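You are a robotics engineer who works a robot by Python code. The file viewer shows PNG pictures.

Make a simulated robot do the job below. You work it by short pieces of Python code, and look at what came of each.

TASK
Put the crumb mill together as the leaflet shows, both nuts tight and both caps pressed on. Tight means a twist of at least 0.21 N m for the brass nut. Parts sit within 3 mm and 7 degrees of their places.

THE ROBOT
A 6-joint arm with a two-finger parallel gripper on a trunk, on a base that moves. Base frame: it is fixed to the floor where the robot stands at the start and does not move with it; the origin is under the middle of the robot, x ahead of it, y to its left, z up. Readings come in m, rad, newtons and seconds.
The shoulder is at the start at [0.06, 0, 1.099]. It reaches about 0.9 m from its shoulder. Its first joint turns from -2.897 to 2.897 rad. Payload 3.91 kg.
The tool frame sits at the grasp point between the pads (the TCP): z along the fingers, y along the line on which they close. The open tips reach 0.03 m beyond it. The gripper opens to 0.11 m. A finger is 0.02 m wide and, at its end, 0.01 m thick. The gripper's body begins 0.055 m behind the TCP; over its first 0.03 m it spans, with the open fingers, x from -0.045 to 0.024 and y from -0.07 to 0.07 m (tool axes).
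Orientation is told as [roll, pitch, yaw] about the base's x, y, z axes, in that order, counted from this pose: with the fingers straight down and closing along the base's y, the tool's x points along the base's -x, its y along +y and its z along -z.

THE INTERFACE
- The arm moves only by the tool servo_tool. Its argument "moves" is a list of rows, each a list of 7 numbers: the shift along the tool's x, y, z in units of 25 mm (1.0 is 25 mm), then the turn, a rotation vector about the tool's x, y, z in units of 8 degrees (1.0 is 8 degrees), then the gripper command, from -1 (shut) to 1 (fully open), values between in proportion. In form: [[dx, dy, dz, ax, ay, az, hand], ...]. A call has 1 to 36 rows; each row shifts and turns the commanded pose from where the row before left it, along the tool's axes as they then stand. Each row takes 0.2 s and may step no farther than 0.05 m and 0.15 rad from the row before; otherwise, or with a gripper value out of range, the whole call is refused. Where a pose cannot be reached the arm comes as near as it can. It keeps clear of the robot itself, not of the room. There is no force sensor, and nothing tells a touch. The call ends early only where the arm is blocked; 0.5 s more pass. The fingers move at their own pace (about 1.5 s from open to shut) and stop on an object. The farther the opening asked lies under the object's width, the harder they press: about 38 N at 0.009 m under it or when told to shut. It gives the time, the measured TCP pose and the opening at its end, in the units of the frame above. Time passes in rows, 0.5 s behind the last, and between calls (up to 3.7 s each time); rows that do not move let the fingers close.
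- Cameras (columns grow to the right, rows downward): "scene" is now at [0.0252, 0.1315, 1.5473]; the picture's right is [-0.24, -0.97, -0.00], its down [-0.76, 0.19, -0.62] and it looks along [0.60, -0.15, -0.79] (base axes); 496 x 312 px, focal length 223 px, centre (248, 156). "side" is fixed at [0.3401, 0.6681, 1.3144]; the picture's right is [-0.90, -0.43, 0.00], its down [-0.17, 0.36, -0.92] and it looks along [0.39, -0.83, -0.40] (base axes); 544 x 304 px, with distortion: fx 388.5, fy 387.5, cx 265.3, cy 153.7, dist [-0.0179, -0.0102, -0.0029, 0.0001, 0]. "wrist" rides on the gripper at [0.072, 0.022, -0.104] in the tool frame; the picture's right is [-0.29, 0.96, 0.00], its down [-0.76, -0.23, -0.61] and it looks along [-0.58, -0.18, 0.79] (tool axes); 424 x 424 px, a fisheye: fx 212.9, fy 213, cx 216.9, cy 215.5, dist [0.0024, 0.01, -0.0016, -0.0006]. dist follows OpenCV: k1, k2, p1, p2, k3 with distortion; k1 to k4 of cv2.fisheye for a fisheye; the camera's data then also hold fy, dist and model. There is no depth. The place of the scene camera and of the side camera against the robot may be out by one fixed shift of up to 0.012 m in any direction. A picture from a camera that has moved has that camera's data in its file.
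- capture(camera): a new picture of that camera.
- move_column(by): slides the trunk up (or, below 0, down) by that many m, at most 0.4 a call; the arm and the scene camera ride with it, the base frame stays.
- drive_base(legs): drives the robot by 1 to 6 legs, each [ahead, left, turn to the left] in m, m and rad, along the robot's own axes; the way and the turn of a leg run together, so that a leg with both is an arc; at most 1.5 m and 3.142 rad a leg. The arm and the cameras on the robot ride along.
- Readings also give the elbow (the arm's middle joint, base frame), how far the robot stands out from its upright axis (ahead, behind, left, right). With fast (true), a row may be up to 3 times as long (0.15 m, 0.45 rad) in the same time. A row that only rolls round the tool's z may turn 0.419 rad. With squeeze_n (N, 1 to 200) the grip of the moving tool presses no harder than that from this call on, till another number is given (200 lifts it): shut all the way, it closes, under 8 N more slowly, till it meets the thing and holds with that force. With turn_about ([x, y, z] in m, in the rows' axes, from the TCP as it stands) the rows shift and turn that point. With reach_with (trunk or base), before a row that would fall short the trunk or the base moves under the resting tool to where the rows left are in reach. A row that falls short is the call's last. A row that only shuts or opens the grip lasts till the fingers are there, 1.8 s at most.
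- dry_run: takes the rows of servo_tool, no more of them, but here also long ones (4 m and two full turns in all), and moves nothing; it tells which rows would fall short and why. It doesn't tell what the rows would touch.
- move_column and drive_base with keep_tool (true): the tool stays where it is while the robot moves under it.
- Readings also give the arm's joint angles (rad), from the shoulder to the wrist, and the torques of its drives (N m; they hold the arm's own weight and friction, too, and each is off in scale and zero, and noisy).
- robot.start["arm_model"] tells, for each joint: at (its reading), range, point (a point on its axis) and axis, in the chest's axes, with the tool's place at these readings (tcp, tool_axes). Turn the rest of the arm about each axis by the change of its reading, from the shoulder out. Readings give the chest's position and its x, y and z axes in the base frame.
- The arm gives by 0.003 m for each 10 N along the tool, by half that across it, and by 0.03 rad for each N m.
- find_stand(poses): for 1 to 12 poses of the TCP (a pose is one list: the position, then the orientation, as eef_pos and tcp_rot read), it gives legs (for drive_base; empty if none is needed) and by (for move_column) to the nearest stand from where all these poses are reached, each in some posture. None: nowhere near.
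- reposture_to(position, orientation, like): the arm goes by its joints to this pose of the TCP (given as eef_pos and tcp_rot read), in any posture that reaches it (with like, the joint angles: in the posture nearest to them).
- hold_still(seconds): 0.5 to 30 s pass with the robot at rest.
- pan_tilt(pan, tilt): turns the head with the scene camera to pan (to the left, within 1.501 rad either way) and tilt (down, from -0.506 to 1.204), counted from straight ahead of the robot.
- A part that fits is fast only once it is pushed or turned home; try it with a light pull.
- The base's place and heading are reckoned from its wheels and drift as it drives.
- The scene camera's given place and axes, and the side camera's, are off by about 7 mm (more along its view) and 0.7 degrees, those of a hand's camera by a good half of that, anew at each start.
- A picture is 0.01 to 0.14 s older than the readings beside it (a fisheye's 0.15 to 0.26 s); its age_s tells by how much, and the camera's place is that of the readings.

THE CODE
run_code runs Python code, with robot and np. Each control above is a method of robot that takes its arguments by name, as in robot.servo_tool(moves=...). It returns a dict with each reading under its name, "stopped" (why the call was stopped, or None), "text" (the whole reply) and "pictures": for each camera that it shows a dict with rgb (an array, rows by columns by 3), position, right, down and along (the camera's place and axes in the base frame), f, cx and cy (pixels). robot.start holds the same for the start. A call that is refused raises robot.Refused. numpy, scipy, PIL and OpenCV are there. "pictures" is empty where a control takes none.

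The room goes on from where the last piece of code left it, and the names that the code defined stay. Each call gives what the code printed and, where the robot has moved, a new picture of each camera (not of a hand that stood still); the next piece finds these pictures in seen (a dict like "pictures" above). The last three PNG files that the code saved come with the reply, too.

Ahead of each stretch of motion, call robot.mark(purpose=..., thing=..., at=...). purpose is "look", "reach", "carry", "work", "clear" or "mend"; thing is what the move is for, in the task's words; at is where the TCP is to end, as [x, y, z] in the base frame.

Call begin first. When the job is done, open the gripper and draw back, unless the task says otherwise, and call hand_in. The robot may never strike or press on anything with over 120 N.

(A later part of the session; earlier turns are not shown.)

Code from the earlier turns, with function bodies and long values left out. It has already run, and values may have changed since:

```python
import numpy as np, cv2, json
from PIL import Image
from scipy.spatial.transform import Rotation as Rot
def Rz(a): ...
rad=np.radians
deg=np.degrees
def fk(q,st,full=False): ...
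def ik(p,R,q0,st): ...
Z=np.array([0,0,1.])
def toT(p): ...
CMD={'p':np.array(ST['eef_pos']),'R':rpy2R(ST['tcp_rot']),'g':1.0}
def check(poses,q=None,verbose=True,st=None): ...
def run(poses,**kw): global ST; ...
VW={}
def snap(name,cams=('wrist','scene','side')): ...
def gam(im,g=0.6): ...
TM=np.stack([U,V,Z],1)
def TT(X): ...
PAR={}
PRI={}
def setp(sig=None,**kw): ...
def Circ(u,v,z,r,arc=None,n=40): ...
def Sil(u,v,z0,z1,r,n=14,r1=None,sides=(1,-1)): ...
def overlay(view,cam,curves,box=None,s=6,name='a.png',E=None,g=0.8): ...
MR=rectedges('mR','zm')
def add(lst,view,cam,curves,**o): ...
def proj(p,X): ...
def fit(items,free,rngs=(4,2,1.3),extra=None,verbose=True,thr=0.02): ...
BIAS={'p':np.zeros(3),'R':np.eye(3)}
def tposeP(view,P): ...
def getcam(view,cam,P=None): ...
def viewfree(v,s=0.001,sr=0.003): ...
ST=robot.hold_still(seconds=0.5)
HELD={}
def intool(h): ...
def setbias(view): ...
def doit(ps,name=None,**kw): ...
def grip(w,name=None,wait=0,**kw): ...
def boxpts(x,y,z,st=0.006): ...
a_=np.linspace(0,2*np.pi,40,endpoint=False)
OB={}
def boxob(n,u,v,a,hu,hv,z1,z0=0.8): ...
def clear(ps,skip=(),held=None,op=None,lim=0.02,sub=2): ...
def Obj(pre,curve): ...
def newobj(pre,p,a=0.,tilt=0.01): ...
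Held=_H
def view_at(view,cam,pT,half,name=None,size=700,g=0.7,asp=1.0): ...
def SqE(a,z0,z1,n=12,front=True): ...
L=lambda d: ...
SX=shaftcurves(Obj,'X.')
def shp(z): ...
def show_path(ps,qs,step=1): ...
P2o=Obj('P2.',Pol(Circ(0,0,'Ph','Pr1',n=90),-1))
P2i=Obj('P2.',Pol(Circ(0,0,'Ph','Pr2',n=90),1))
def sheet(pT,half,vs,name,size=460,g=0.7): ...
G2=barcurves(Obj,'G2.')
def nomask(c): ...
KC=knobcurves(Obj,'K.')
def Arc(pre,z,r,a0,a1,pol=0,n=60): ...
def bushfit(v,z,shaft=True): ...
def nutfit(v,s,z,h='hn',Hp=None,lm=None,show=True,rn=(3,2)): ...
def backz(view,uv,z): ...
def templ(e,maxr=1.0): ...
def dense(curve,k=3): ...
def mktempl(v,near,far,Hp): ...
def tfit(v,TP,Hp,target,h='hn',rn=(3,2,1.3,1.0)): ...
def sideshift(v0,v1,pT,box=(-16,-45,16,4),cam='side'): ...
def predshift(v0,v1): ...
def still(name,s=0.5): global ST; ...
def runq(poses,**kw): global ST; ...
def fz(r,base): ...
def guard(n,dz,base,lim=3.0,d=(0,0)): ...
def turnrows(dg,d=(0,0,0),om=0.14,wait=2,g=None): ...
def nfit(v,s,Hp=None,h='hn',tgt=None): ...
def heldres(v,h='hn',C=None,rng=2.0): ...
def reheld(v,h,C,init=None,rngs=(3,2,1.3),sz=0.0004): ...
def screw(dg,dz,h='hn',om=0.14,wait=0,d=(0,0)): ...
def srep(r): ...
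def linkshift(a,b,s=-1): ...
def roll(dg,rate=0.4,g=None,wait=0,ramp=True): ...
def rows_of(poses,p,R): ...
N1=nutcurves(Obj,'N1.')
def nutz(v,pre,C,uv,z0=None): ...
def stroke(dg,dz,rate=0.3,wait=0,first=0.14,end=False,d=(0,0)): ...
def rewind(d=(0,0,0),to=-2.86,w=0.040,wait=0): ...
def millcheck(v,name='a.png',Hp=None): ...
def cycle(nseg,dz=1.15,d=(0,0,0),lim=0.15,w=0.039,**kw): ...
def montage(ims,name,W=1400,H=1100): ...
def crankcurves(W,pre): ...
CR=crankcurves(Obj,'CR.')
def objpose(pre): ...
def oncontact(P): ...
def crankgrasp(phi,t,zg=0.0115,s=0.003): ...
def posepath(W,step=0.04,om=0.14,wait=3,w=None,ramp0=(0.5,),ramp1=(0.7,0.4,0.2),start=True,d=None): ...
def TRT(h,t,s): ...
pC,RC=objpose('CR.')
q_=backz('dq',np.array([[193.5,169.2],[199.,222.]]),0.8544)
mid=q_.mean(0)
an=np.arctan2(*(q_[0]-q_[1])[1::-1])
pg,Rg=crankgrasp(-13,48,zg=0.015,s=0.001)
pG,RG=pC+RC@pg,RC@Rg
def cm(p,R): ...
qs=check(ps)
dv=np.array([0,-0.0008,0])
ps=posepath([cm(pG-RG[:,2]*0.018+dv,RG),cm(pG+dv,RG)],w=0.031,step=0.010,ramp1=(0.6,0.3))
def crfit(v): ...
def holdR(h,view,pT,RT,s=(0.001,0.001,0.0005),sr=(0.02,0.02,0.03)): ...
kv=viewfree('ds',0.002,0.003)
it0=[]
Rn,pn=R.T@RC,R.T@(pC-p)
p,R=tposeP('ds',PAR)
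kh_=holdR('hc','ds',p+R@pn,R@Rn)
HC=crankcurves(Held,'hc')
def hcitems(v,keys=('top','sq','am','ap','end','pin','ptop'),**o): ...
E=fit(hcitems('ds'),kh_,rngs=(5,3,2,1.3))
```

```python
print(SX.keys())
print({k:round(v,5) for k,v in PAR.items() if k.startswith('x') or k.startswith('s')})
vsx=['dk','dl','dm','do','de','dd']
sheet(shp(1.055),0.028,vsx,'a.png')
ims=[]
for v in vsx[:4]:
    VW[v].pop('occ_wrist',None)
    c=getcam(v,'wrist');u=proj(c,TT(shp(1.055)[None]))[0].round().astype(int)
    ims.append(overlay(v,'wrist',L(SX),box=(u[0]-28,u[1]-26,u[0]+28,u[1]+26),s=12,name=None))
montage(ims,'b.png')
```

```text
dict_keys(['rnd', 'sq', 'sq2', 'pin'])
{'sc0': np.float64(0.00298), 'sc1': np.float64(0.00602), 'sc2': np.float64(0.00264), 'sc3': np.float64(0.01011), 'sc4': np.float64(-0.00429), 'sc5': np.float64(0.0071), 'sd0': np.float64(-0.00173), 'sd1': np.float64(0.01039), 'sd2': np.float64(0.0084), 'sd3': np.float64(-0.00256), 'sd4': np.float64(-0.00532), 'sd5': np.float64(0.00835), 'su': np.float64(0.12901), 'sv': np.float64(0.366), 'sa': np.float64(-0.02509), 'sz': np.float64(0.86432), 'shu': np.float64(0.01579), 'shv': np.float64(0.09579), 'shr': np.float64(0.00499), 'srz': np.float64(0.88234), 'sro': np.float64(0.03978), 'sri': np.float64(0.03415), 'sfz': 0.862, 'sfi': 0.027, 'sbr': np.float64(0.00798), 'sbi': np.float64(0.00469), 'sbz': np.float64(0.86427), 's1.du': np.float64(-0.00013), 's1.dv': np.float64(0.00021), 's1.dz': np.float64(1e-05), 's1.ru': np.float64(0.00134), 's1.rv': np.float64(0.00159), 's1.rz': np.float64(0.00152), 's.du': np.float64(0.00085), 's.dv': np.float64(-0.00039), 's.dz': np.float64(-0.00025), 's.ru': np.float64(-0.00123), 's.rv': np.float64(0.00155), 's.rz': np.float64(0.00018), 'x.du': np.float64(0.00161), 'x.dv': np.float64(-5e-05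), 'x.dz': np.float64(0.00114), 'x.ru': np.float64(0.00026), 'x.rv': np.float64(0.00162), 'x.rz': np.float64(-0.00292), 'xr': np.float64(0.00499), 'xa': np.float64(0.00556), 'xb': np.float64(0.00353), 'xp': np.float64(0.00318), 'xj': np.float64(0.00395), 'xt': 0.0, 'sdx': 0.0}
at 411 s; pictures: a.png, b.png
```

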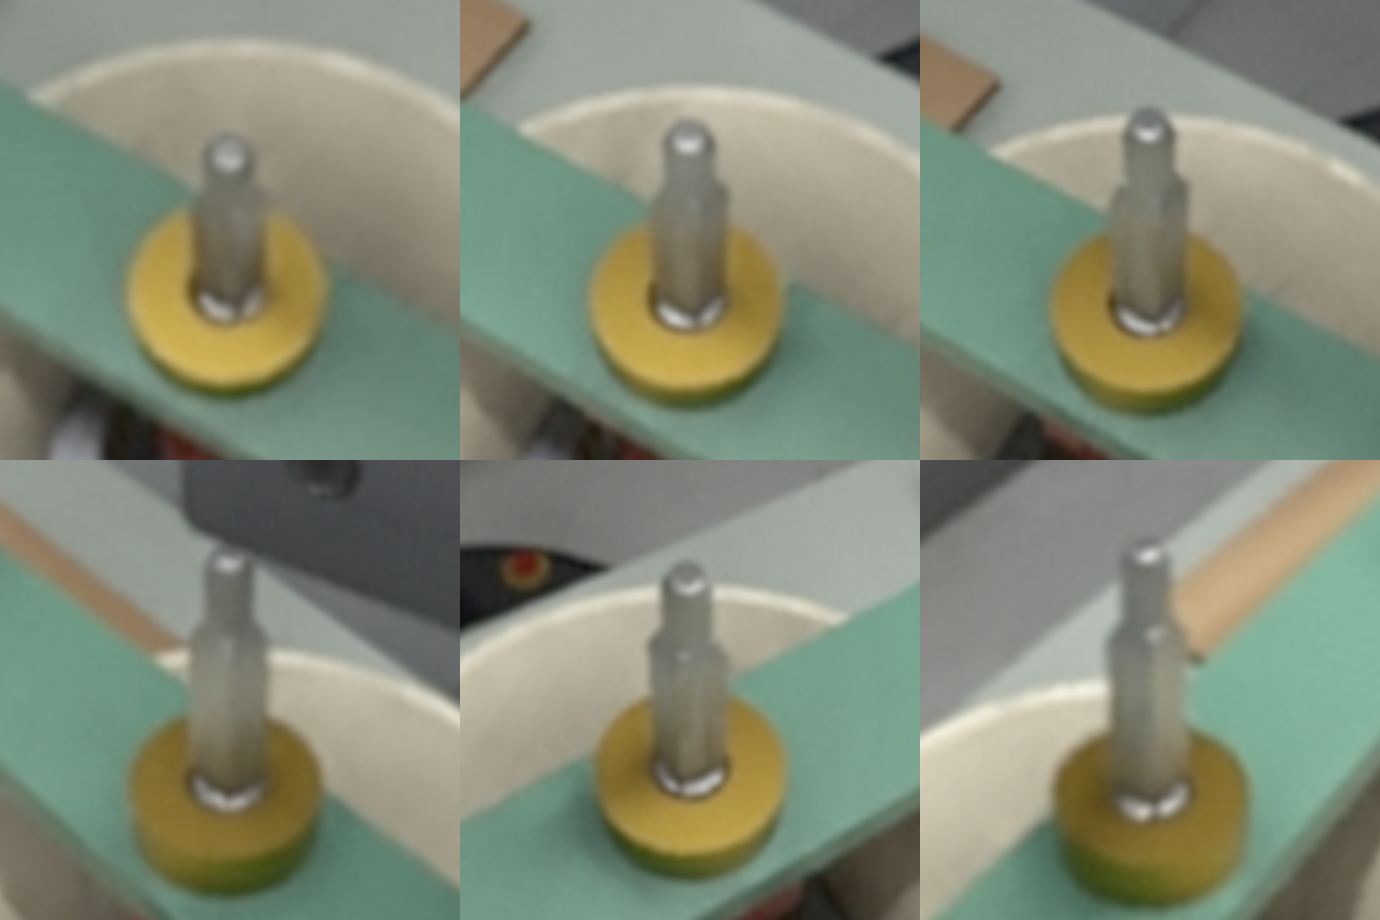

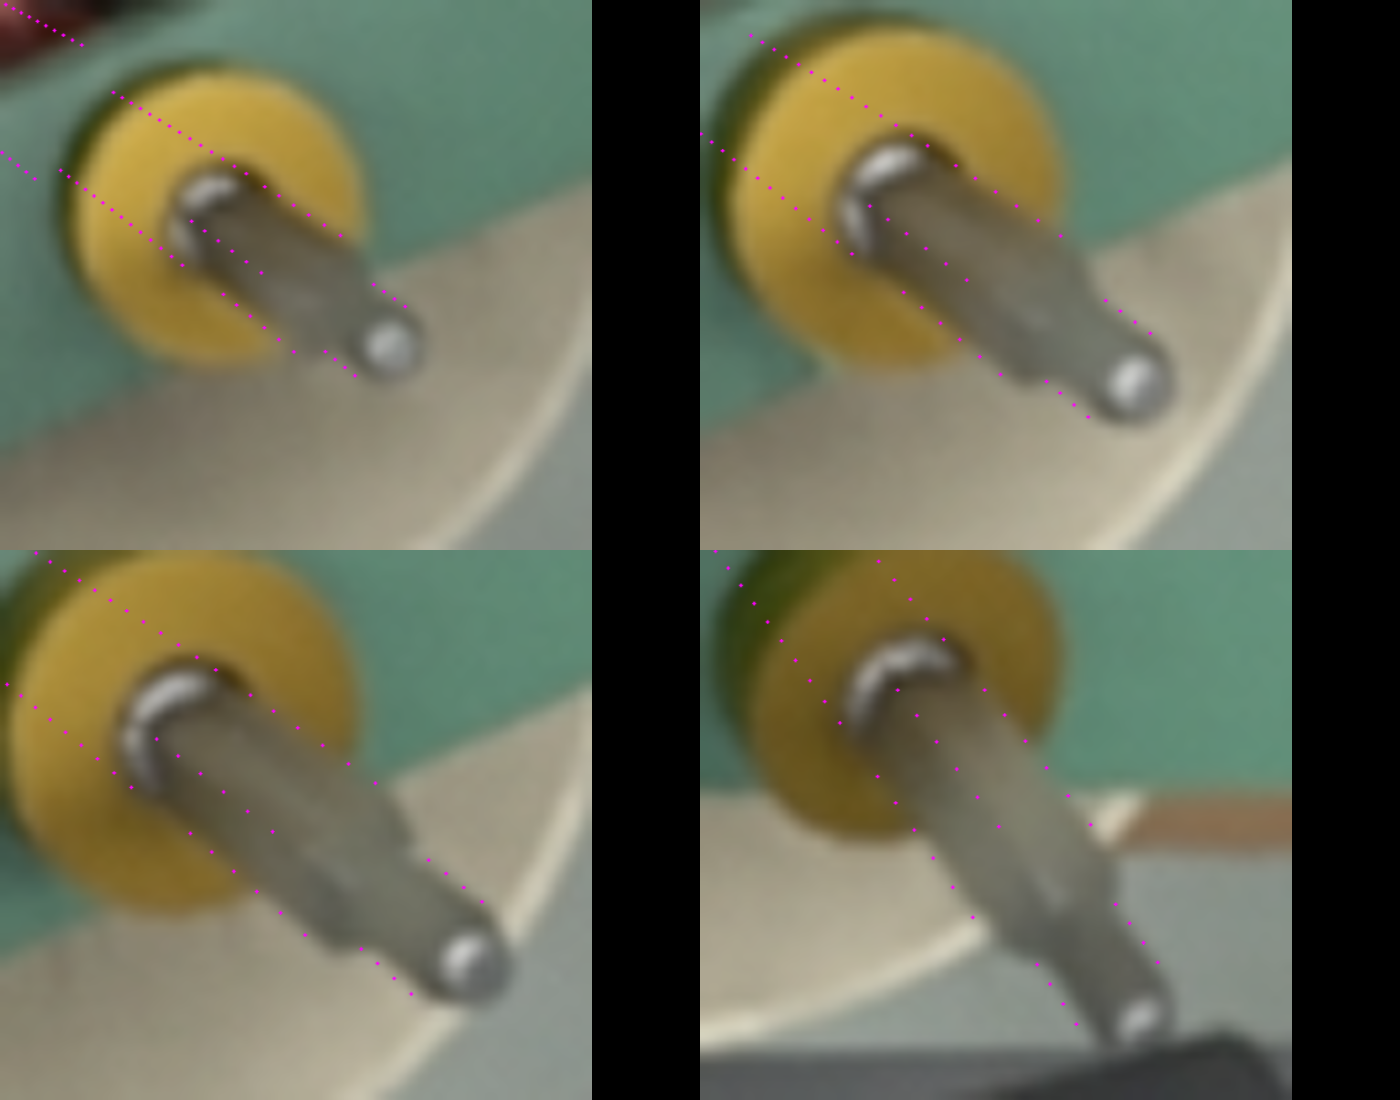

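```python
k2=newobj('Y.',shp(1.0395),PAR['X.a'],tilt=0.004);PAR['Y.rx']=PAR['X.rx'];PAR['Y.ry']=PAR['X.ry'];PRI['Y.ry']=(-0.002,0.004)
setp(0.002,y_t=0.036,y_s=0.025);setp(0.0003,y_p=0.0032)
SY=dict(sq=Obj('Y.',SqE('xb',0.003,0.023,n=12)),pin=Obj('Y.',Sil(0,0,0.027,0.034,'y_p',5)),top=Obj('Y.',Circ(0,0,'y_t','y_p','far',n=16)))
newobj('B2.',[0.0152,-0.0068,1.021]);setp(0.001,b2h=0.0171)
B2t=Obj('B2.',Circ(0,0,'b2h',0.0129))
it=[]
for v in vsx+['dn','da','cy']:
    VW[v].pop('occ_wrist',None);add(it,v,'wrist',L(SY),thr=0.012);add(it,v,'wrist',[B2t],thr=0.02)
E=fit(it,['Y.u','Y.v','Y.a','Y.rx','Y.ry','y_t','y_p','B2.u','B2.v','b2h'],rngs=(2,1.5,1.2))
pY,RY=objpose('Y.');print(pY,pY+RY[:,2]*0.036,deg(PAR['Y.a']))
ims=[]
for v in ['dl','dm','de','dd']:
    c=getcam(v,'wrist');u=proj(c,TT(shp(1.055)[None]))[0].round().astype(int)
    ims.append(overlay(v,'wrist',L(SY)+[B2t],box=(u[0]-32,u[1]-30,u[0]+32,u[1]+30),s=12,name=None,E=E))
montage(ims,'b.png')
```

```text
Y.u=13.54(0.06)  Y.v=-6.63(0.06)  Y.a=25.51(9.13)  Y.rx=2.25(2.02)  Y.ry=-2.23(2.25)  y_t=34.27(0.07)  y_p=3.00(0.02)  B2.u=14.20(0.06)  B2.v=-6.65(0.04)  b2h=17.04(0.09)
 res px: {'dk:wr': (89, 0.23), 'dl:wr': (90, 0.23), 'dm:wr': (89, 0.25), 'do:wr': (79, 0.32), 'de:wr': (88, 0.25), 'dd:wr': (87, 0.27), 'dn:wr': (82, 0.3), 'da:wr': (64, 1.32), 'cy:wr': (83, 0.26)}
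[ 0.0135 -0.0066  1.0395] [ 0.0135 -0.0067  1.0755] 1.4615663757783712
at 411 s; pictures: b.png
```

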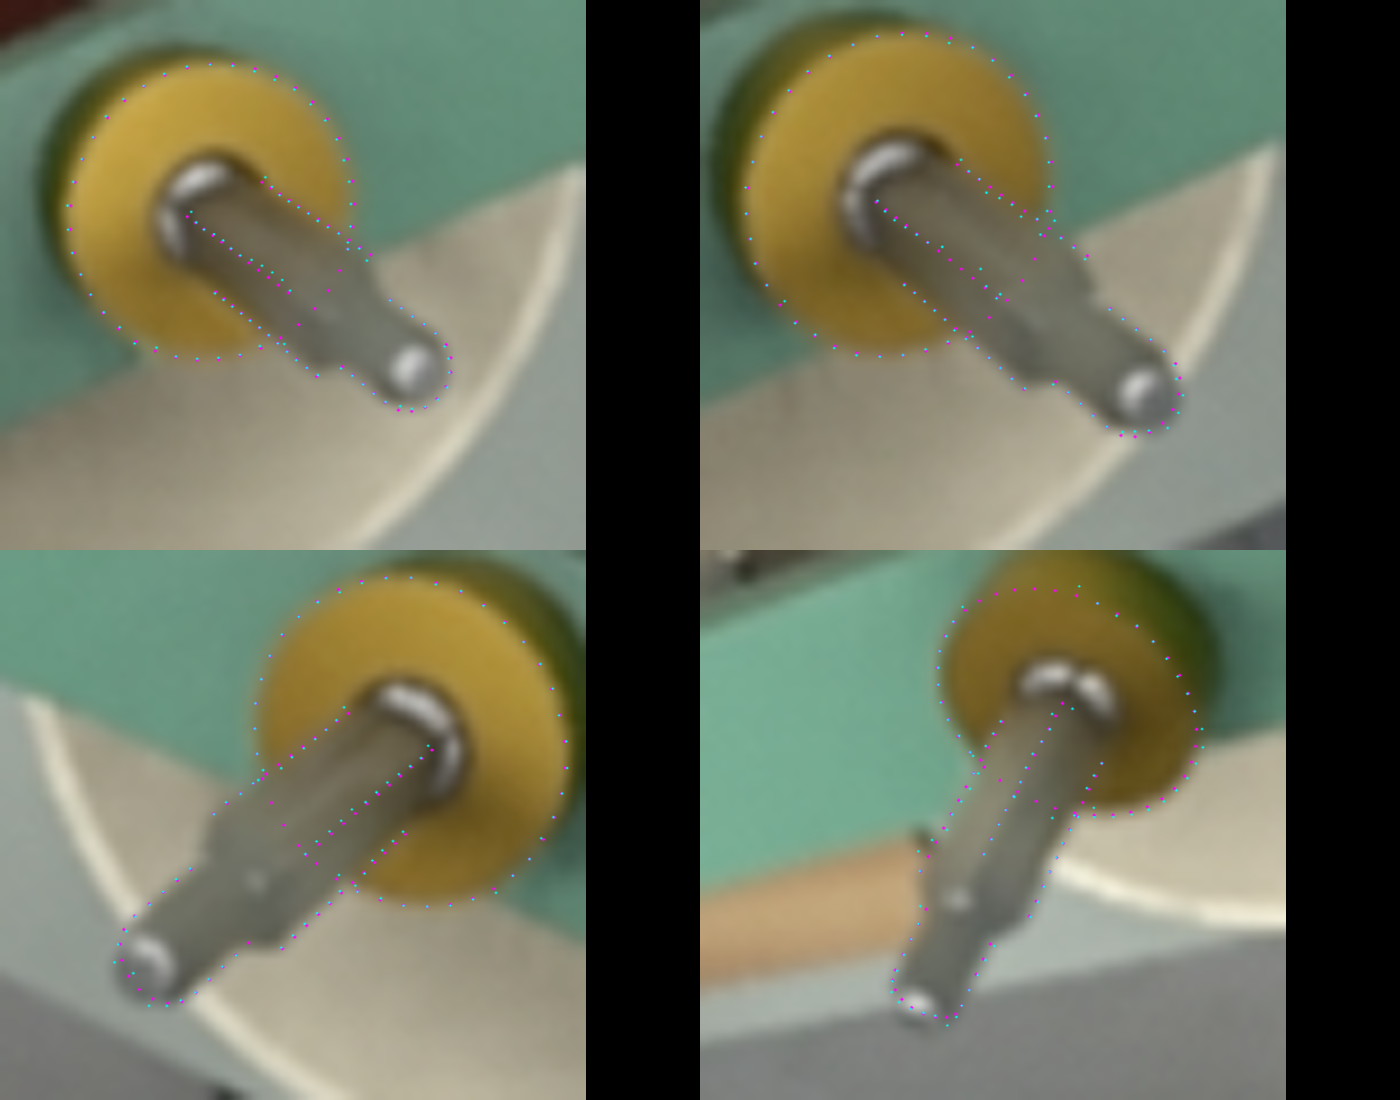

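```python
def heldpts(h,X): po,Ro=intool(h);return po+X@Ro.T
def cylpts(x,y,r,z0,z1,n=6): return np.concatenate([np.stack([x+r*np.cos(a_),y+r*np.sin(a_),z+0*a_],1) for z in np.linspace(z0,z1,n)])
CRX=np.concatenate([cylpts(0,0,0.011,0,0.0278),boxpts((0.01,0.0955),(-0.0084,0.0084),(0.021,0.0278),0.004),cylpts(0.085,0,0.004,0.028,0.0765,8)])
HCp=heldpts('hc',CRX)
def toolfor(h,pT,RT): po,Ro=intool(h);R=RT@Ro.T;return np.array(pT)-R@po,R
RS=Rz(rad(-88.5));pS=np.array([0.0135,-0.0067,1.0395])
pH,RH=toolfor('hc',pS+[0,0,0.0355+0.014],RS);pH=pH-np.array([0,-0.001,0.0008])
c0=toT(CMD['p']);R0_=TM.T@CMD['R']
pU=c0+np.array([-0.012,0.008,0.05])
qa,_=ik(TT(pU),CMD['R'],np.array(ST['joint angles']),ST);qb,e=ik(TT(pH),TM@RH,np.array([-0.22,0.7,0,1.2,-0.7,1.7,-0.9]),ST);print(qa.round(2),qb.round(2),e)
W=[(c0+[-0.002,0.001,0.02],R0_),(pU,R0_)]
for s,zz in((0.2,1.03),(0.4,1.10),(0.6,1.145),(0.8,1.155),(0.93,1.14)):
    p,R=fk(qa+(qb-qa)*s,ST)[:2];p=toT(p);print(s,p.round(3));p2=pU+(pH-pU)*s;p2[2]=zz;W.append((p2,TM.T@R))
W.append((pH,RH))
ps=posepath(W,step=0.04,om=0.14);qs=check(ps);show_path(ps,qs,2);OB.pop('crankpin',None);clear(ps,held=HCp,op=0.0205,lim=0.04)
po,Ro=intool('hc');print([round(float(deg(np.arccos((TM.T@R@Ro)[2,2]))),0) for p,R,g in ps])
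```

```text
[0.77 1.3  0.   0.55 0.57 0.98 1.89] [-0.24  0.69  0.    1.21 -0.74  1.65 -1.05] 7.622921400888097e-09
0.2 [ 0.145 -0.276  0.948]
0.4 [ 0.128 -0.173  0.972]
0.6 [ 0.094 -0.093  1.009]
0.8 [ 0.055 -0.033  1.061]
0.93 [ 0.03  -0.001  1.101]
rows 39 worst ik err 0.0000 q end [-0.24  0.69  0.    1.21 -0.74  1.65 -1.05] min [-0.24  0.67  0.    0.44 -0.74  0.98 -1.05] max [0.77 1.4  0.   1.21 0.57 1.67 1.9 ] max dq 0.13
0 [ 0.1425 -0.409   0.9057] head 7.8 tilt 34.6 bear -37.2 [0.77 1.4  0.   0.44 0.57 0.99 1.9 ] 0
2 [ 0.1247 -0.3847  0.9659] head 10.4 tilt 32.7 bear -36.5 [0.76 1.21 0.   0.62 0.54 1.02 1.79] 0
4 [ 0.1192 -0.3623  0.99  ] head 15.3 tilt 28.4 bear -35.3 [0.73 1.16 0.   0.63 0.46 1.11 1.61] 0
6 [ 0.1147 -0.3407  1.0097] head 19.7 tilt 23.8 bear -34.0 [0.69 1.11 0.   0.63 0.38 1.2  1.43] 0
8 [ 0.1088 -0.3164  1.0321] head 24.0 tilt 18.7 bear -32.6 [0.65 1.06 0.   0.64 0.3  1.29 1.25] 0
10 [ 0.1019 -0.2914  1.0554] head 29.5 tilt 13.8 bear -31.0 [0.61 1.01 0.   0.65 0.22 1.37 1.06] 0
12 [ 0.0953 -0.2677  1.0758] head 35.2 tilt 9.2 bear -29.5 [0.56 0.97 0.   0.66 0.15 1.45 0.86] 0
14 [ 0.0884 -0.2428  1.0948] head 39.8 tilt 4.3 bear -27.8 [0.51 0.92 0.   0.69 0.07 1.5  0.66] 0
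16 [ 0.0811 -0.2164  1.1127] head -132.4 tilt 0.7 bear -25.9 [ 0.44  0.87  0.    0.72 -0.01  1.55  0.46] 0
18 [ 0.0743 -0.1918  1.1285] head -134.6 tilt 5.8 bear -24.0 [ 0.38  0.83  0.    0.75 -0.09  1.6   0.26] 0
20 [ 0.0673 -0.1666  1.1407] head -130.8 tilt 10.9 bear -21.9 [ 0.31  0.79  0.    0.78 -0.18  1.64  0.06] 0
22 [ 0.0599 -0.1399  1.1473] head -126.2 tilt 16.3 bear -19.6 [ 0.24  0.76  0.    0.84 -0.26  1.65 -0.12] 0
24 [ 0.0528 -0.1139  1.1515] head -121.9 tilt 21.8 bear -17.2 [ 0.16  0.73  0.    0.9  -0.35  1.66 -0.31] 0
26 [ 0.0455 -0.0878  1.1543] head -117.6 tilt 27.2 bear -14.7 [ 0.08  0.7   0.    0.96 -0.44  1.67 -0.49] 0
28 [ 0.0377 -0.0596  1.1544] head -113.2 tilt 32.6 bear -11.8 [-0.    0.68  0.    1.02 -0.52  1.67 -0.66] 0
30 [ 0.0301 -0.0321  1.1469] head -108.9 tilt 38.3 bear -8.8 [-0.09  0.67  0.    1.09 -0.61  1.67 -0.82] 0
32 [ 0.0222 -0.0037  1.1352] head -104.5 tilt 44.1 bear -5.6 [-0.18  0.67  0.    1.17 -0.69  1.66 -0.96] 0
34 [0.0178 0.0121 1.1257] head -102.0 tilt 47.4 bear -3.7 [-0.23  0.68  0.    1.21 -0.73  1.65 -1.03] 0
36 [0.017  0.015  1.1237] head -101.6 tilt 48.0 bear -3.4 [-0.24  0.69  0.    1.21 -0.74  1.65 -1.05] 0
38 [0.017  0.015  1.1237] head -101.6 tilt 48.0 bear -3.4 [-0.24  0.69  0.    1.21 -0.74  1.65 -1.05] 0
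 clear mm: {'held-rest1': (8.5, 0), 'held-table': (12.1, 0), 'fing-rest1': (15.0, 0), 'held-shaft': (18.1, 35), 'fing-table': (22.7, 0), 'fing-shaft': (26.0, 35), 'fing-bcap': (39.3, 0)}
code242:16: RuntimeWarning: invalid value encountered in arccos
  po,Ro=intool('hc');print([round(float(deg(np.arccos((TM.T@R@Ro)[2,2]))),0) for p,R,g in ps])
[14.0, 14.0, 17.0, 20.0, 23.0, 27.0, 30.0, 33.0, 36.0, 39.0, 41.0, 43.0, 44.0, 46.0, 47.0, 48.0, 48.0, 48.0, 48.0, 47.0, 46.0, 44.0, 42.0, 40.0, 37.0, 35.0, 31.0, 28.0, 24.0, 20.0, 16.0, 11.0, 7.0, 3.0, 1.0, nan, nan, nan, nan]
at 411 s; pictures: none, as the robot has not moved
```

```python
ps=posepath(W,step=0.04,om=0.146,wait=0);print(len(ps));check(ps)
robot.mark(purpose='carry',thing='crank',at=[float(x) for x in TT(toolfor('hc',pS,RS)[0])])
r=runq(ps);srep(r);run([ps[-1]]*2);snap('dt')
Image.fromarray(cv2.resize(gam(VW['dt']['wrist']['rgb'],0.7),None,fx=2.5,fy=2.5,interpolation=cv2.INTER_CUBIC)).save('b.png')
overlay('dt','wrist',L(HC)+[P2o,P2i,B2t,N1['top'],SY['top'],G2['sidept'],G2['sidemt']],name='a.png')
view_at('dt','side',pS+[0,0,0.04],0.05,'c.png',size=600,asp=1.6)
```

```text
35
rows 35 worst ik err 0.0000 q end [-0.24  0.69  0.    1.21 -0.74  1.65 -1.05] min [-0.24  0.67  0.    0.44 -0.74  0.98 -1.05] max [0.77 1.4  0.   1.21 0.57 1.67 1.9 ] max dq 0.13
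419.4 J7 -1.05 open 0.0 cmd [  17.    15.  1123.7] read [  17.7   14.9 1124.4] F -0.6 [2.22, -16.59, 0.26, -6.72, -1.06, 0.21, 0.18] yawerr 0.08
t 420.0 open 0.0 stopped None q [-0.241, 0.684, 0.0, 1.215, -0.744, 1.655, -1.052] tau [1.99, -17.0, 0.26, -6.55, -1.07, 0.22, 0.21]
 err(T) mm [ 0.4 -0.1  1.1] rot deg [-0.02  0.09  0.11] T [0.0174 0.0149 1.1248]
at 420 s; pictures: scene, wrist, side, b.png, a.png, c.png
```

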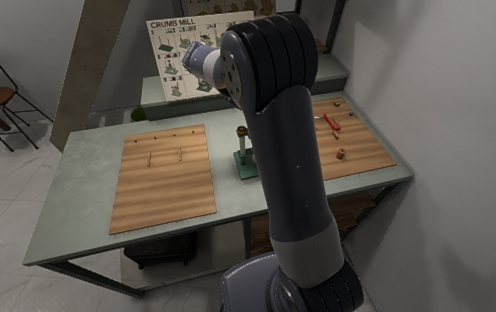

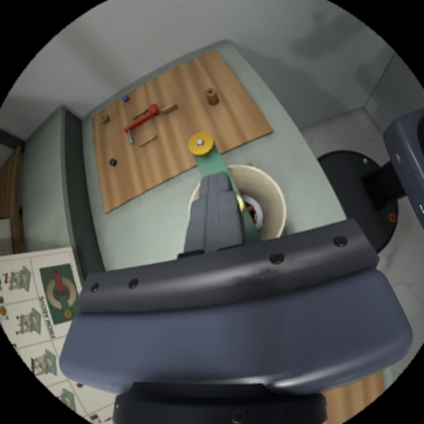

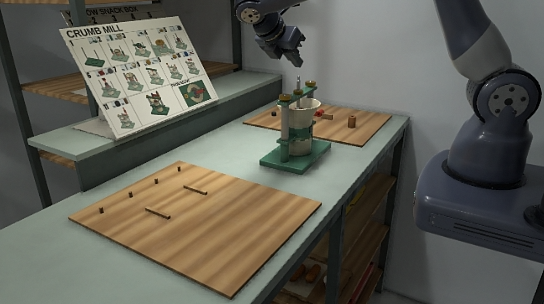

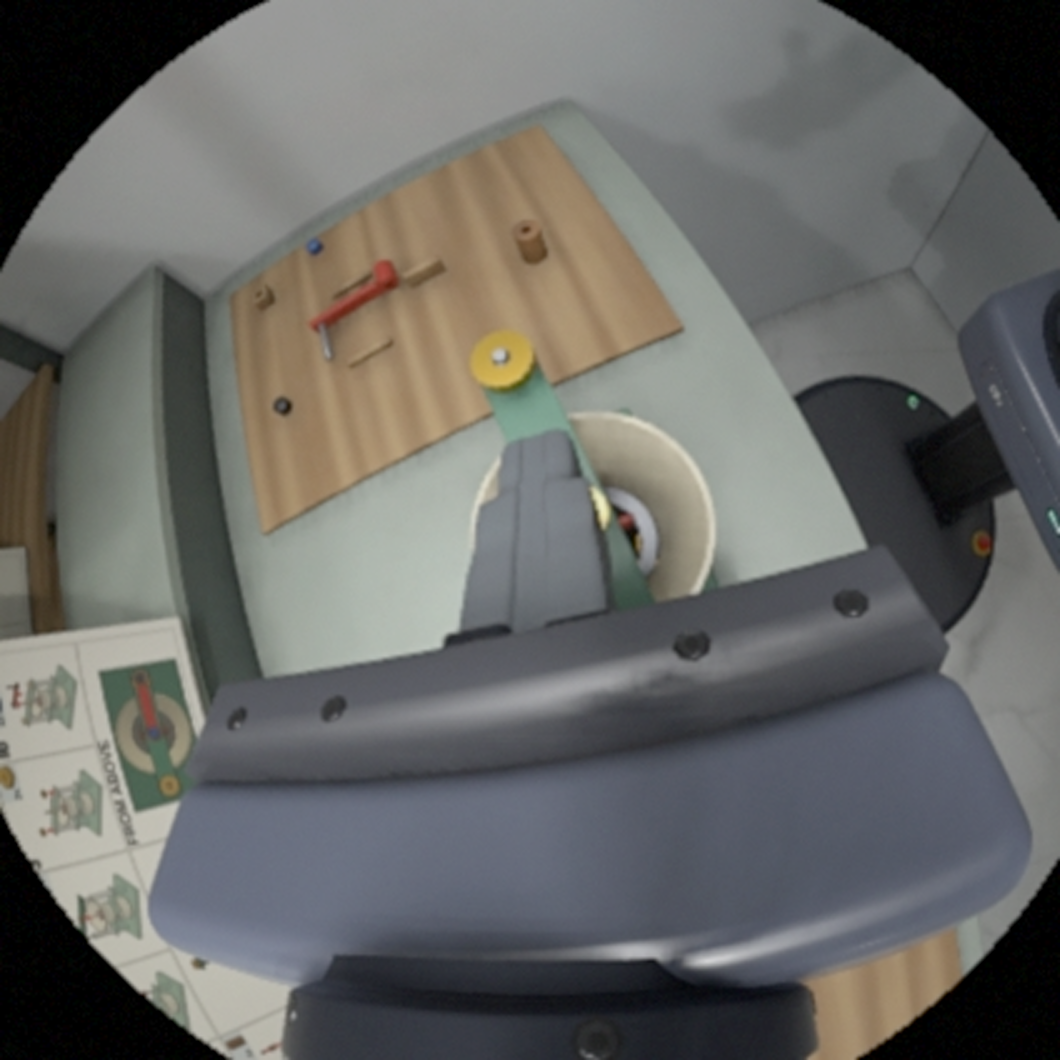

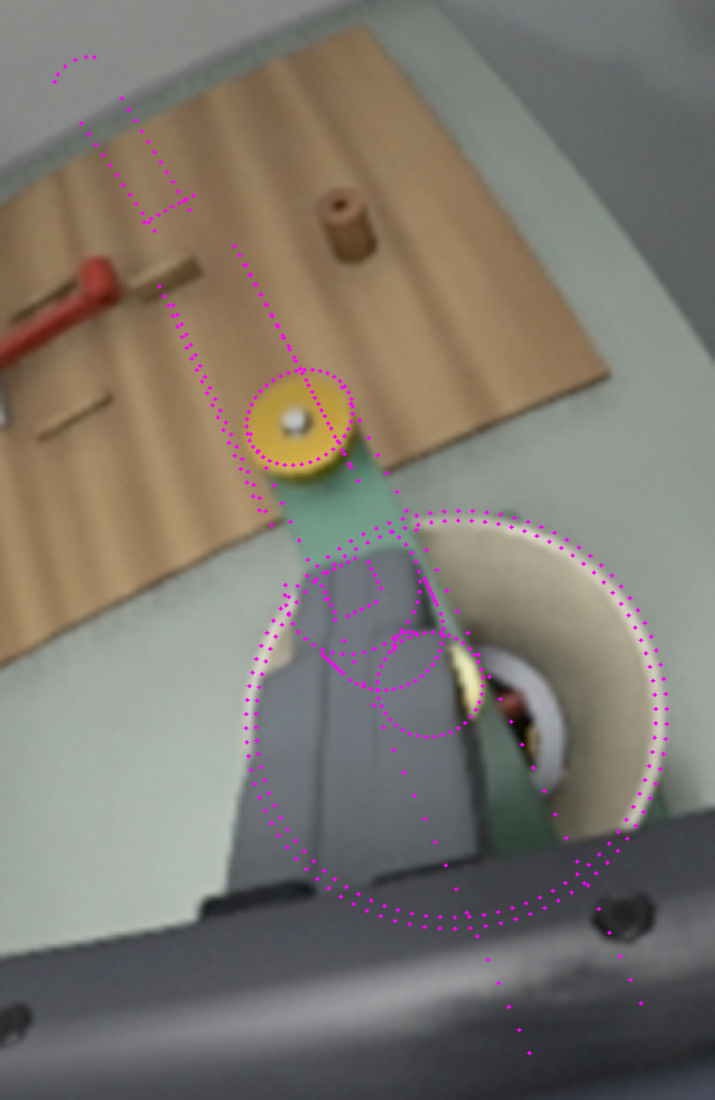

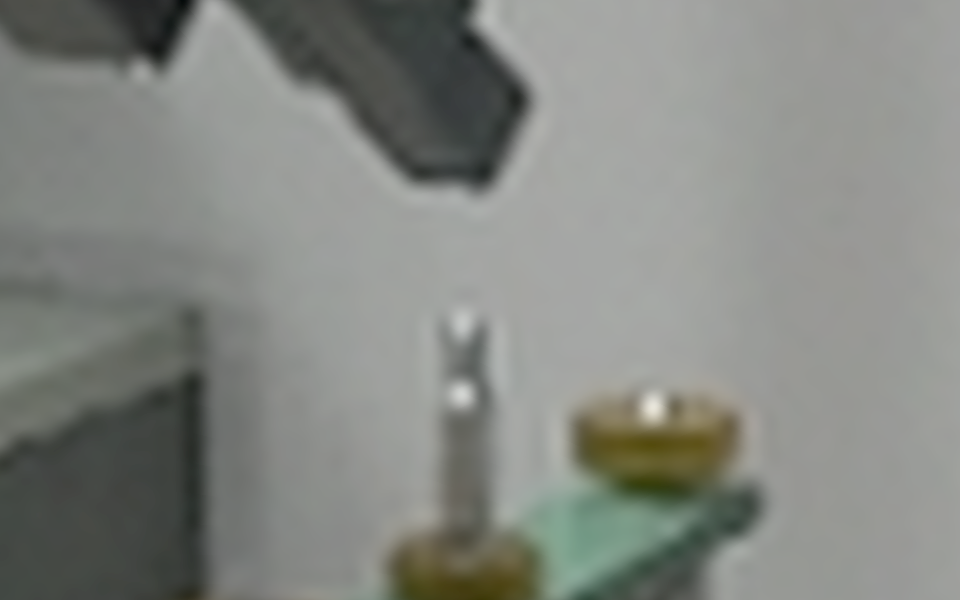

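```python
VW['dt'].pop('occ_wrist',None)
it=[];add(it,'dt','wrist',[MR['left'],MR['far'],MR['right'],MR['near'],N1['top'],KC['top']]);E=fit(it,viewfree('dt',0.003,0.004),rngs=(4,2,1.3));setbias('dt')
pc=np.array([0.15,-0.36,0.86])
view_at('dt','wrist',pc,0.13,'a.png',size=900,asp=1.4)
view_at('dt','scene',pc,0.13,'b.png',size=800,asp=1.4)
view_at('dt','side',pc,0.10,'c.png',size=700,asp=1.6)
```

```text
dt.du=-1.14(0.28)  dt.dv=-4.15(0.33)  dt.dz=-4.27(0.57)  dt.ru=-4.99(0.89)  dt.rv=-3.69(1.12)  dt.rz=-1.42(1.24)
 res px: {'dt:wr': (197, 0.44)}
 bias dt [ 0.92 -4.17 -2.02] [-0.35 -0.08  0.02]
at 420 s; pictures: a.png, b.png, c.png
```

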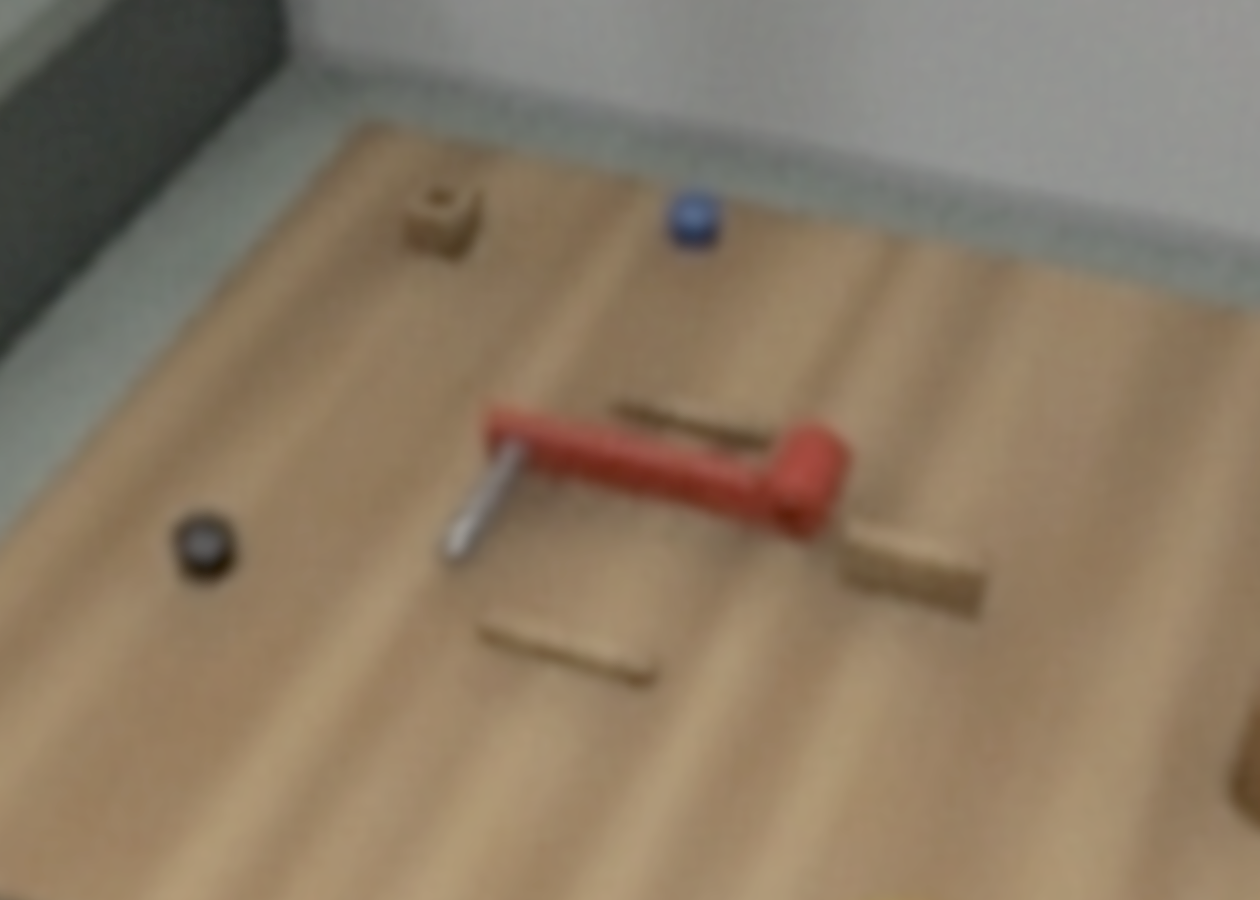

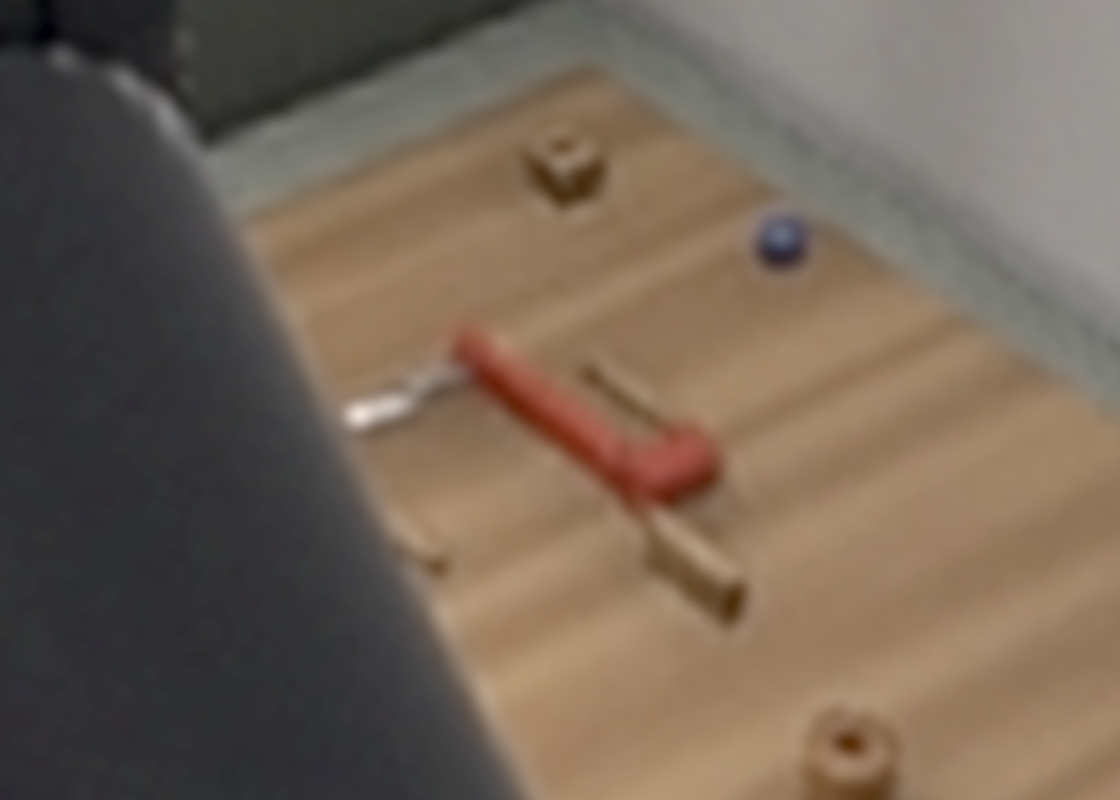

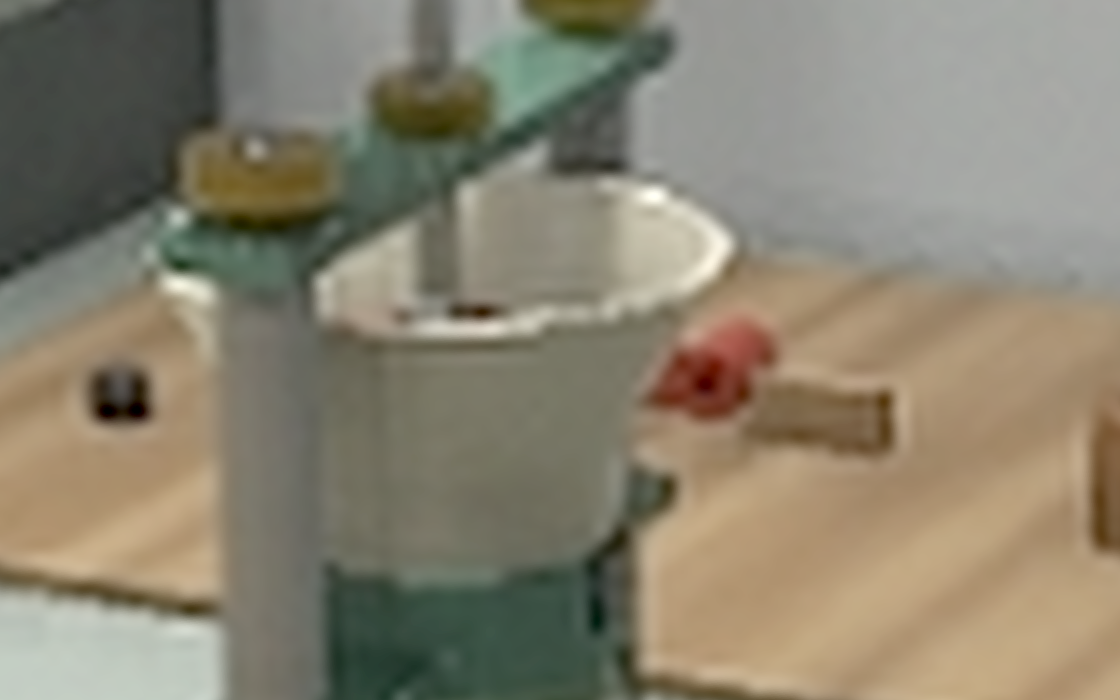

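```python
R0S={}
def objposeR(pre,P=None):
    P=PAR if P is None else P
    return np.array([P[pre+'u'],P[pre+'v'],P[pre+'z']]),Rot.from_rotvec([P[pre+'rx'],P[pre+'ry'],P[pre+'a']]).as_matrix()@R0S[pre]
def ObjR(pre,curve):
    def f(P,c):
        p,R=objposeR(pre,P);c2=dict(c);c2['T']=R.T@(c['T']-p);X,t=curve(P,c2);return p+X@R.T,t@R.T
    f.pol=getattr(curve,'pol',0);return f
def pix_in_viewat(view,cam,pT,half,size,asp,xy):
    c=getcam(view,cam);f=TT(pT)-c['position'];f/=np.linalg.norm(f);rt=np.cross(f,Z);rt/=np.linalg.norm(rt);dn=np.cross(f,rt);W=int(size*asp)
    X=TT(pT)+(xy[0]-W/2+.5)/size*2*half*rt+(xy[1]-size/2+.5)/size*2*half*dn;return proj(c,X[None])[0]
hubtop=backz('dt',pix_in_viewat('dt','wrist',pc,0.13,900,1.4,(790,508)),0.8593)[0]
pinbase=backz('dt',pix_in_viewat('dt','wrist',pc,0.13,900,1.4,(518,447)),0.8565)[0]
print(hubtop,pinbase,np.linalg.norm(hubtop-pinbase))
an=np.arctan2(*(pinbase-hubtop)[1::-1]);R0S['CF.']=Rz(an)@Rot.from_rotvec([-np.pi/2,0,0]).as_matrix()
kf=newobj('CF.',hubtop-R0S['CF.'][:,2]*0.0278,0.,tilt=0.06);PRI['CF.z']=(0.8597,0.0007)
CF=crankcurves(ObjR,'CF.')
CF['tend']=ObjR('CF.',Circ(0,0,0,'c_r',(200,340),n=20))
itf=[];add(itf,'dt','wrist',[CF[k] for k in('sil','pin','bm','ap','top')],thr=0.012);add(itf,'dt','scene',[CF[k] for k in('sil','pin','bm','ap')],thr=0.012)
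E=fit(itf,kf,rngs=(2,1.5,1.2));pF,RF=objposeR('CF.');print(pF,RF.round(3))
montage([overlay('dt','wrist',L(CF),name=None,E=E),overlay('dt','scene',L(CF),name=None,E=E)],'a.png',H=700)
def armgrasp(beta,xg=0.038,tip=0.0055):
    "tool pose in the crank's frame: fingers along +y, leaning beta toward +x, closing along z"
    b=rad(beta);z=np.array([np.sin(b),np.cos(b),0]);y=np.array([0,0,1.]);Rg=np.stack([np.cross(y,z),y,z],1)
    return np.array([xg,0,0.0244])+z*(tip/np.cos(b)-0.030),Rg
for beta in(10,14,20):
    pg,Rg=armgrasp(beta)
    for nm,(po,Ro),q0 in(('pick',(pF,RF),[0.7,1.1,0,0.6,0.2,1.1,-0.7]),('place',(pS,RS),[0.15,0.3,0,2.4,0,-1.2,1.5])):
        p,R=po+Ro@pg,Ro@Rg;q,e=ik(TT(p),TM@R,np.array(q0),ST);w=p-0.205*R[:,2]
        if e>1e-3: q0[6]*=-1;q,e=ik(TT(p),TM@R,np.array(q0),ST)
        print(beta,nm,p.round(3),'err %.4f'%e,q.round(2),'wrist',w.round(3),'%.3f'%np.linalg.norm(w-[-0.4534,0.0428,1.099]))
print(ST['stands out'],ST['elbow'])
```

```text
[ 0.0996 -0.3531  0.8593] [ 0.1823 -0.3536  0.8565] 0.08273707498000078
CF.u=98.58(0.35)  CF.v=-377.41(0.63)  CF.z=859.65(0.64)  CF.a=6.56(12.55)  CF.rx=-2.57(17.65)  CF.ry=-15.22(14.02)
 res px: {'dt:wr': (100, 0.29), 'dt:sc': (75, 0.5)}
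[ 0.0986 -0.3774  0.8596] [[ 1.     0.015 -0.   ]
 [ 0.    -0.003  1.   ]
 [ 0.015 -1.    -0.003]]
10 pick [ 0.132 -0.353  0.884] err 0.0000 [ 0.63  1.4   0.    0.4   0.12  1.19 -0.66] wrist [ 0.093 -0.352  1.085] 0.675
10 place [-0.01  -0.041  1.064] err 0.0000 [ 0.22  0.69  0.    2.25 -0.08 -1.37  1.59] wrist [-0.212 -0.011  1.064] 0.249
14 pick [ 0.13  -0.353  0.884] err 0.0000 [ 0.64  1.35  0.    0.51  0.18  1.07 -0.71] wrist [ 0.078 -0.352  1.082] 0.662
14 place [-0.009 -0.039  1.064] err 0.0000 [ 0.16  0.69  0.    2.25  0.06 -1.37  1.56] wrist [-0.209  0.005  1.064] 0.249
20 pick [ 0.128 -0.353  0.883] err 0.0000 [ 0.66  1.3   0.    0.65  0.28  0.92 -0.8 ] wrist [ 0.055 -0.352  1.074] 0.644
20 place [-0.008 -0.037  1.064] err 0.0000 [ 0.06  0.69  0.    2.24  0.27 -1.37  1.52] wrist [-0.203  0.028  1.064] 0.253
[0.617, 0.296, 0.296, 0.296] [0.4449, -0.1701, 1.4006]
at 420 s; pictures: a.png
```

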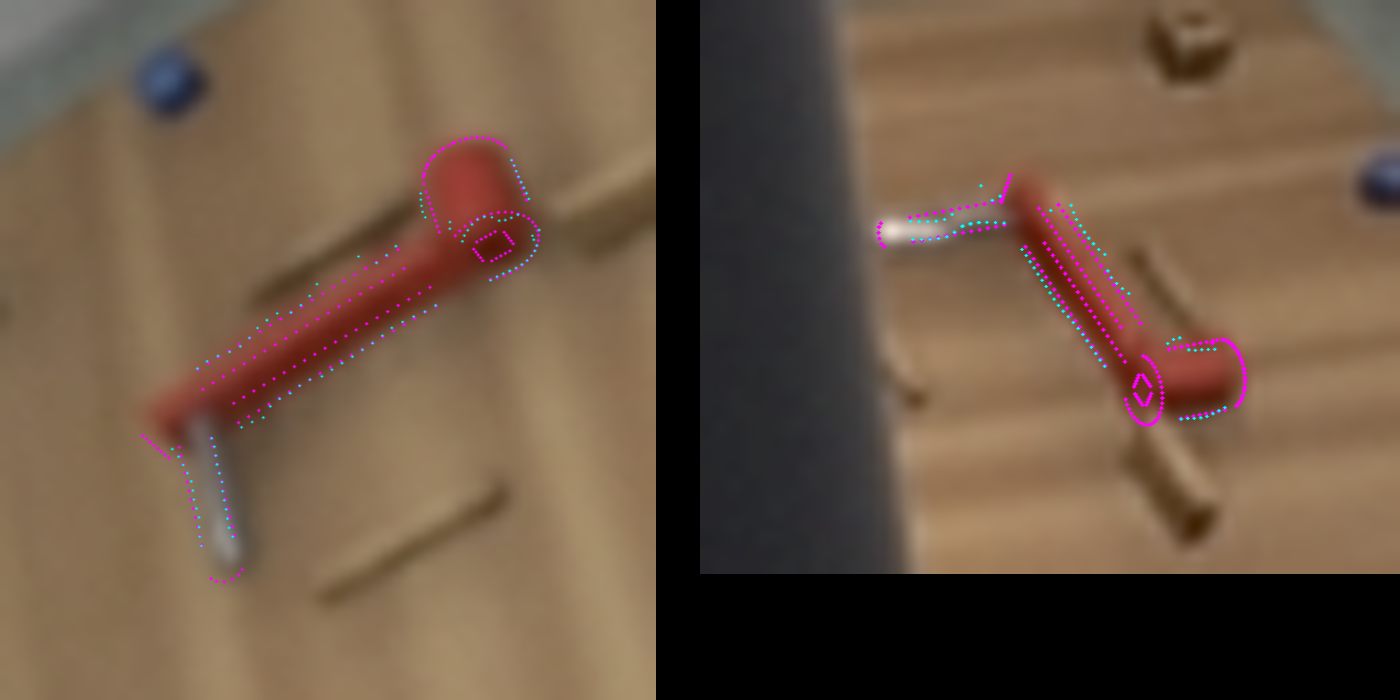

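```python
R0S['CF.']=RF.copy();R0S['CF.']=Rot.from_rotvec([0,0.04,0]).as_matrix()@R0S['CF.'];kf=newobj('CF.',pF,0.,tilt=0.04);PRI['CF.z']=(0.8593,0.0004);pF,RF=objposeR('CF.')
pg,Rg=armgrasp(12);pG,RG=pF+RF@pg,RF@Rg
hov=pG-RG[:,2]*0.035-np.array([0,-0.003,0.003])
c0=toT(CMD['p']);qa=np.array(ST['joint angles']);qb,e=ik(TT(hov),TM@RG,np.array([0.64,1.3,0,0.55,0.17,1.1,-0.7]),ST);print(qb.round(2),e)
W=[]
for s,zz in((0.22,1.135),(0.45,1.115),(0.7,1.05),(0.9,0.97)):
    p,R=fk(qa+(qb-qa)*min(s*1.05,1),ST)[:2];p2=c0+(hov-c0)*min(s*1.06,1);p2[2]=zz;W.append((p2,TM.T@R))
W.append((hov,RG))
ps=posepath(W,w=0.024);qs=check(ps);show_path(ps,qs,2);boxob('rest2',0.062,-0.347,0,0.026,0.005,0.868);clear(ps,lim=0.04)
robot.mark(purpose='mend',thing='crank',at=[float(x) for x in TT(pG)])
doit(ps,'du')
Image.fromarray(cv2.resize(gam(VW['du']['wrist']['rgb'],0.7),None,fx=2.5,fy=2.5,interpolation=cv2.INTER_CUBIC)).save('b.png')
overlay('du','wrist',L(CF),name='a.png')
```

```text
[ 0.63  1.33  0.    0.46  0.12  1.21 -0.66] 1.1839263065802965e-10
rows 19 worst ik err 0.0000 q end [ 0.63  1.33  0.    0.46  0.12  1.21 -0.66] min [-0.19  0.68  0.    0.46 -0.71  1.21 -1.06] max [ 0.63  1.33  0.    1.19  0.12  1.64 -0.66] max dq 0.09
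0 [ 0.0217 -0.0007  1.1279] head -103.7 tilt 45.6 bear -5.2 [-0.19  0.68  0.    1.19 -0.71  1.64 -1.05] 24
2 [ 0.0403 -0.063   1.1349] head -111.5 tilt 35.9 bear -12.1 [-0.01  0.7   0.    1.06 -0.57  1.63 -1.06] 24
4 [ 0.058  -0.1225  1.1267] head -118.3 tilt 26.5 bear -17.9 [ 0.15  0.77  0.    0.93 -0.43  1.6  -1.03] 24
6 [ 0.0752 -0.1804  1.1056] head -122.9 tilt 17.5 bear -22.9 [ 0.3   0.85  0.    0.81 -0.29  1.57 -0.97] 24
8 [ 0.0919 -0.2363  1.0661] head -120.0 tilt 9.0 bear -27.1 [ 0.42  0.97  0.    0.7  -0.16  1.49 -0.88] 24
10 [ 0.1086 -0.2925  1.0193] head -55.3 tilt 3.6 bear -30.8 [ 0.53  1.1   0.    0.58 -0.03  1.4  -0.78] 24
12 [ 0.1218 -0.337   0.961 ] head -3.9 tilt 8.3 bear -33.4 [ 0.61  1.25  0.    0.48  0.08  1.3  -0.69] 24
14 [ 0.1253 -0.3486  0.9214] head -0.9 tilt 10.3 bear -34.1 [ 0.62  1.32  0.    0.46  0.11  1.22 -0.66] 24
16 [ 0.1257 -0.3499  0.914 ] head -0.7 tilt 10.6 bear -34.1 [ 0.63  1.33  0.    0.46  0.12  1.21 -0.66] 24
18 [ 0.1257 -0.3499  0.914 ] head -0.7 tilt 10.6 bear -34.1 [ 0.63  1.33  0.    0.46  0.12  1.21 -0.66] 24
 clear mm: {'fing-shaft': (20.9, 0), 'fing-rest1': (27.1, 15), 'fing-table': (33.6, 15), 'fing-rest2': (36.5, 15)}
t 424.8 open 0.0241 stopped None q [0.625, 1.319, 0.0, 0.461, 0.11, 1.21, -0.661] tau [1.77, -25.63, 0.38, -7.51, -0.29, -0.23, 0.26]
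 err(T) mm [-0.4 -0.8  2. ] rot deg [-0.18  0.11  0.12] T [ 0.1252 -0.3507  0.916 ]
at 425 s; pictures: scene, wrist, side, b.png, a.png
```

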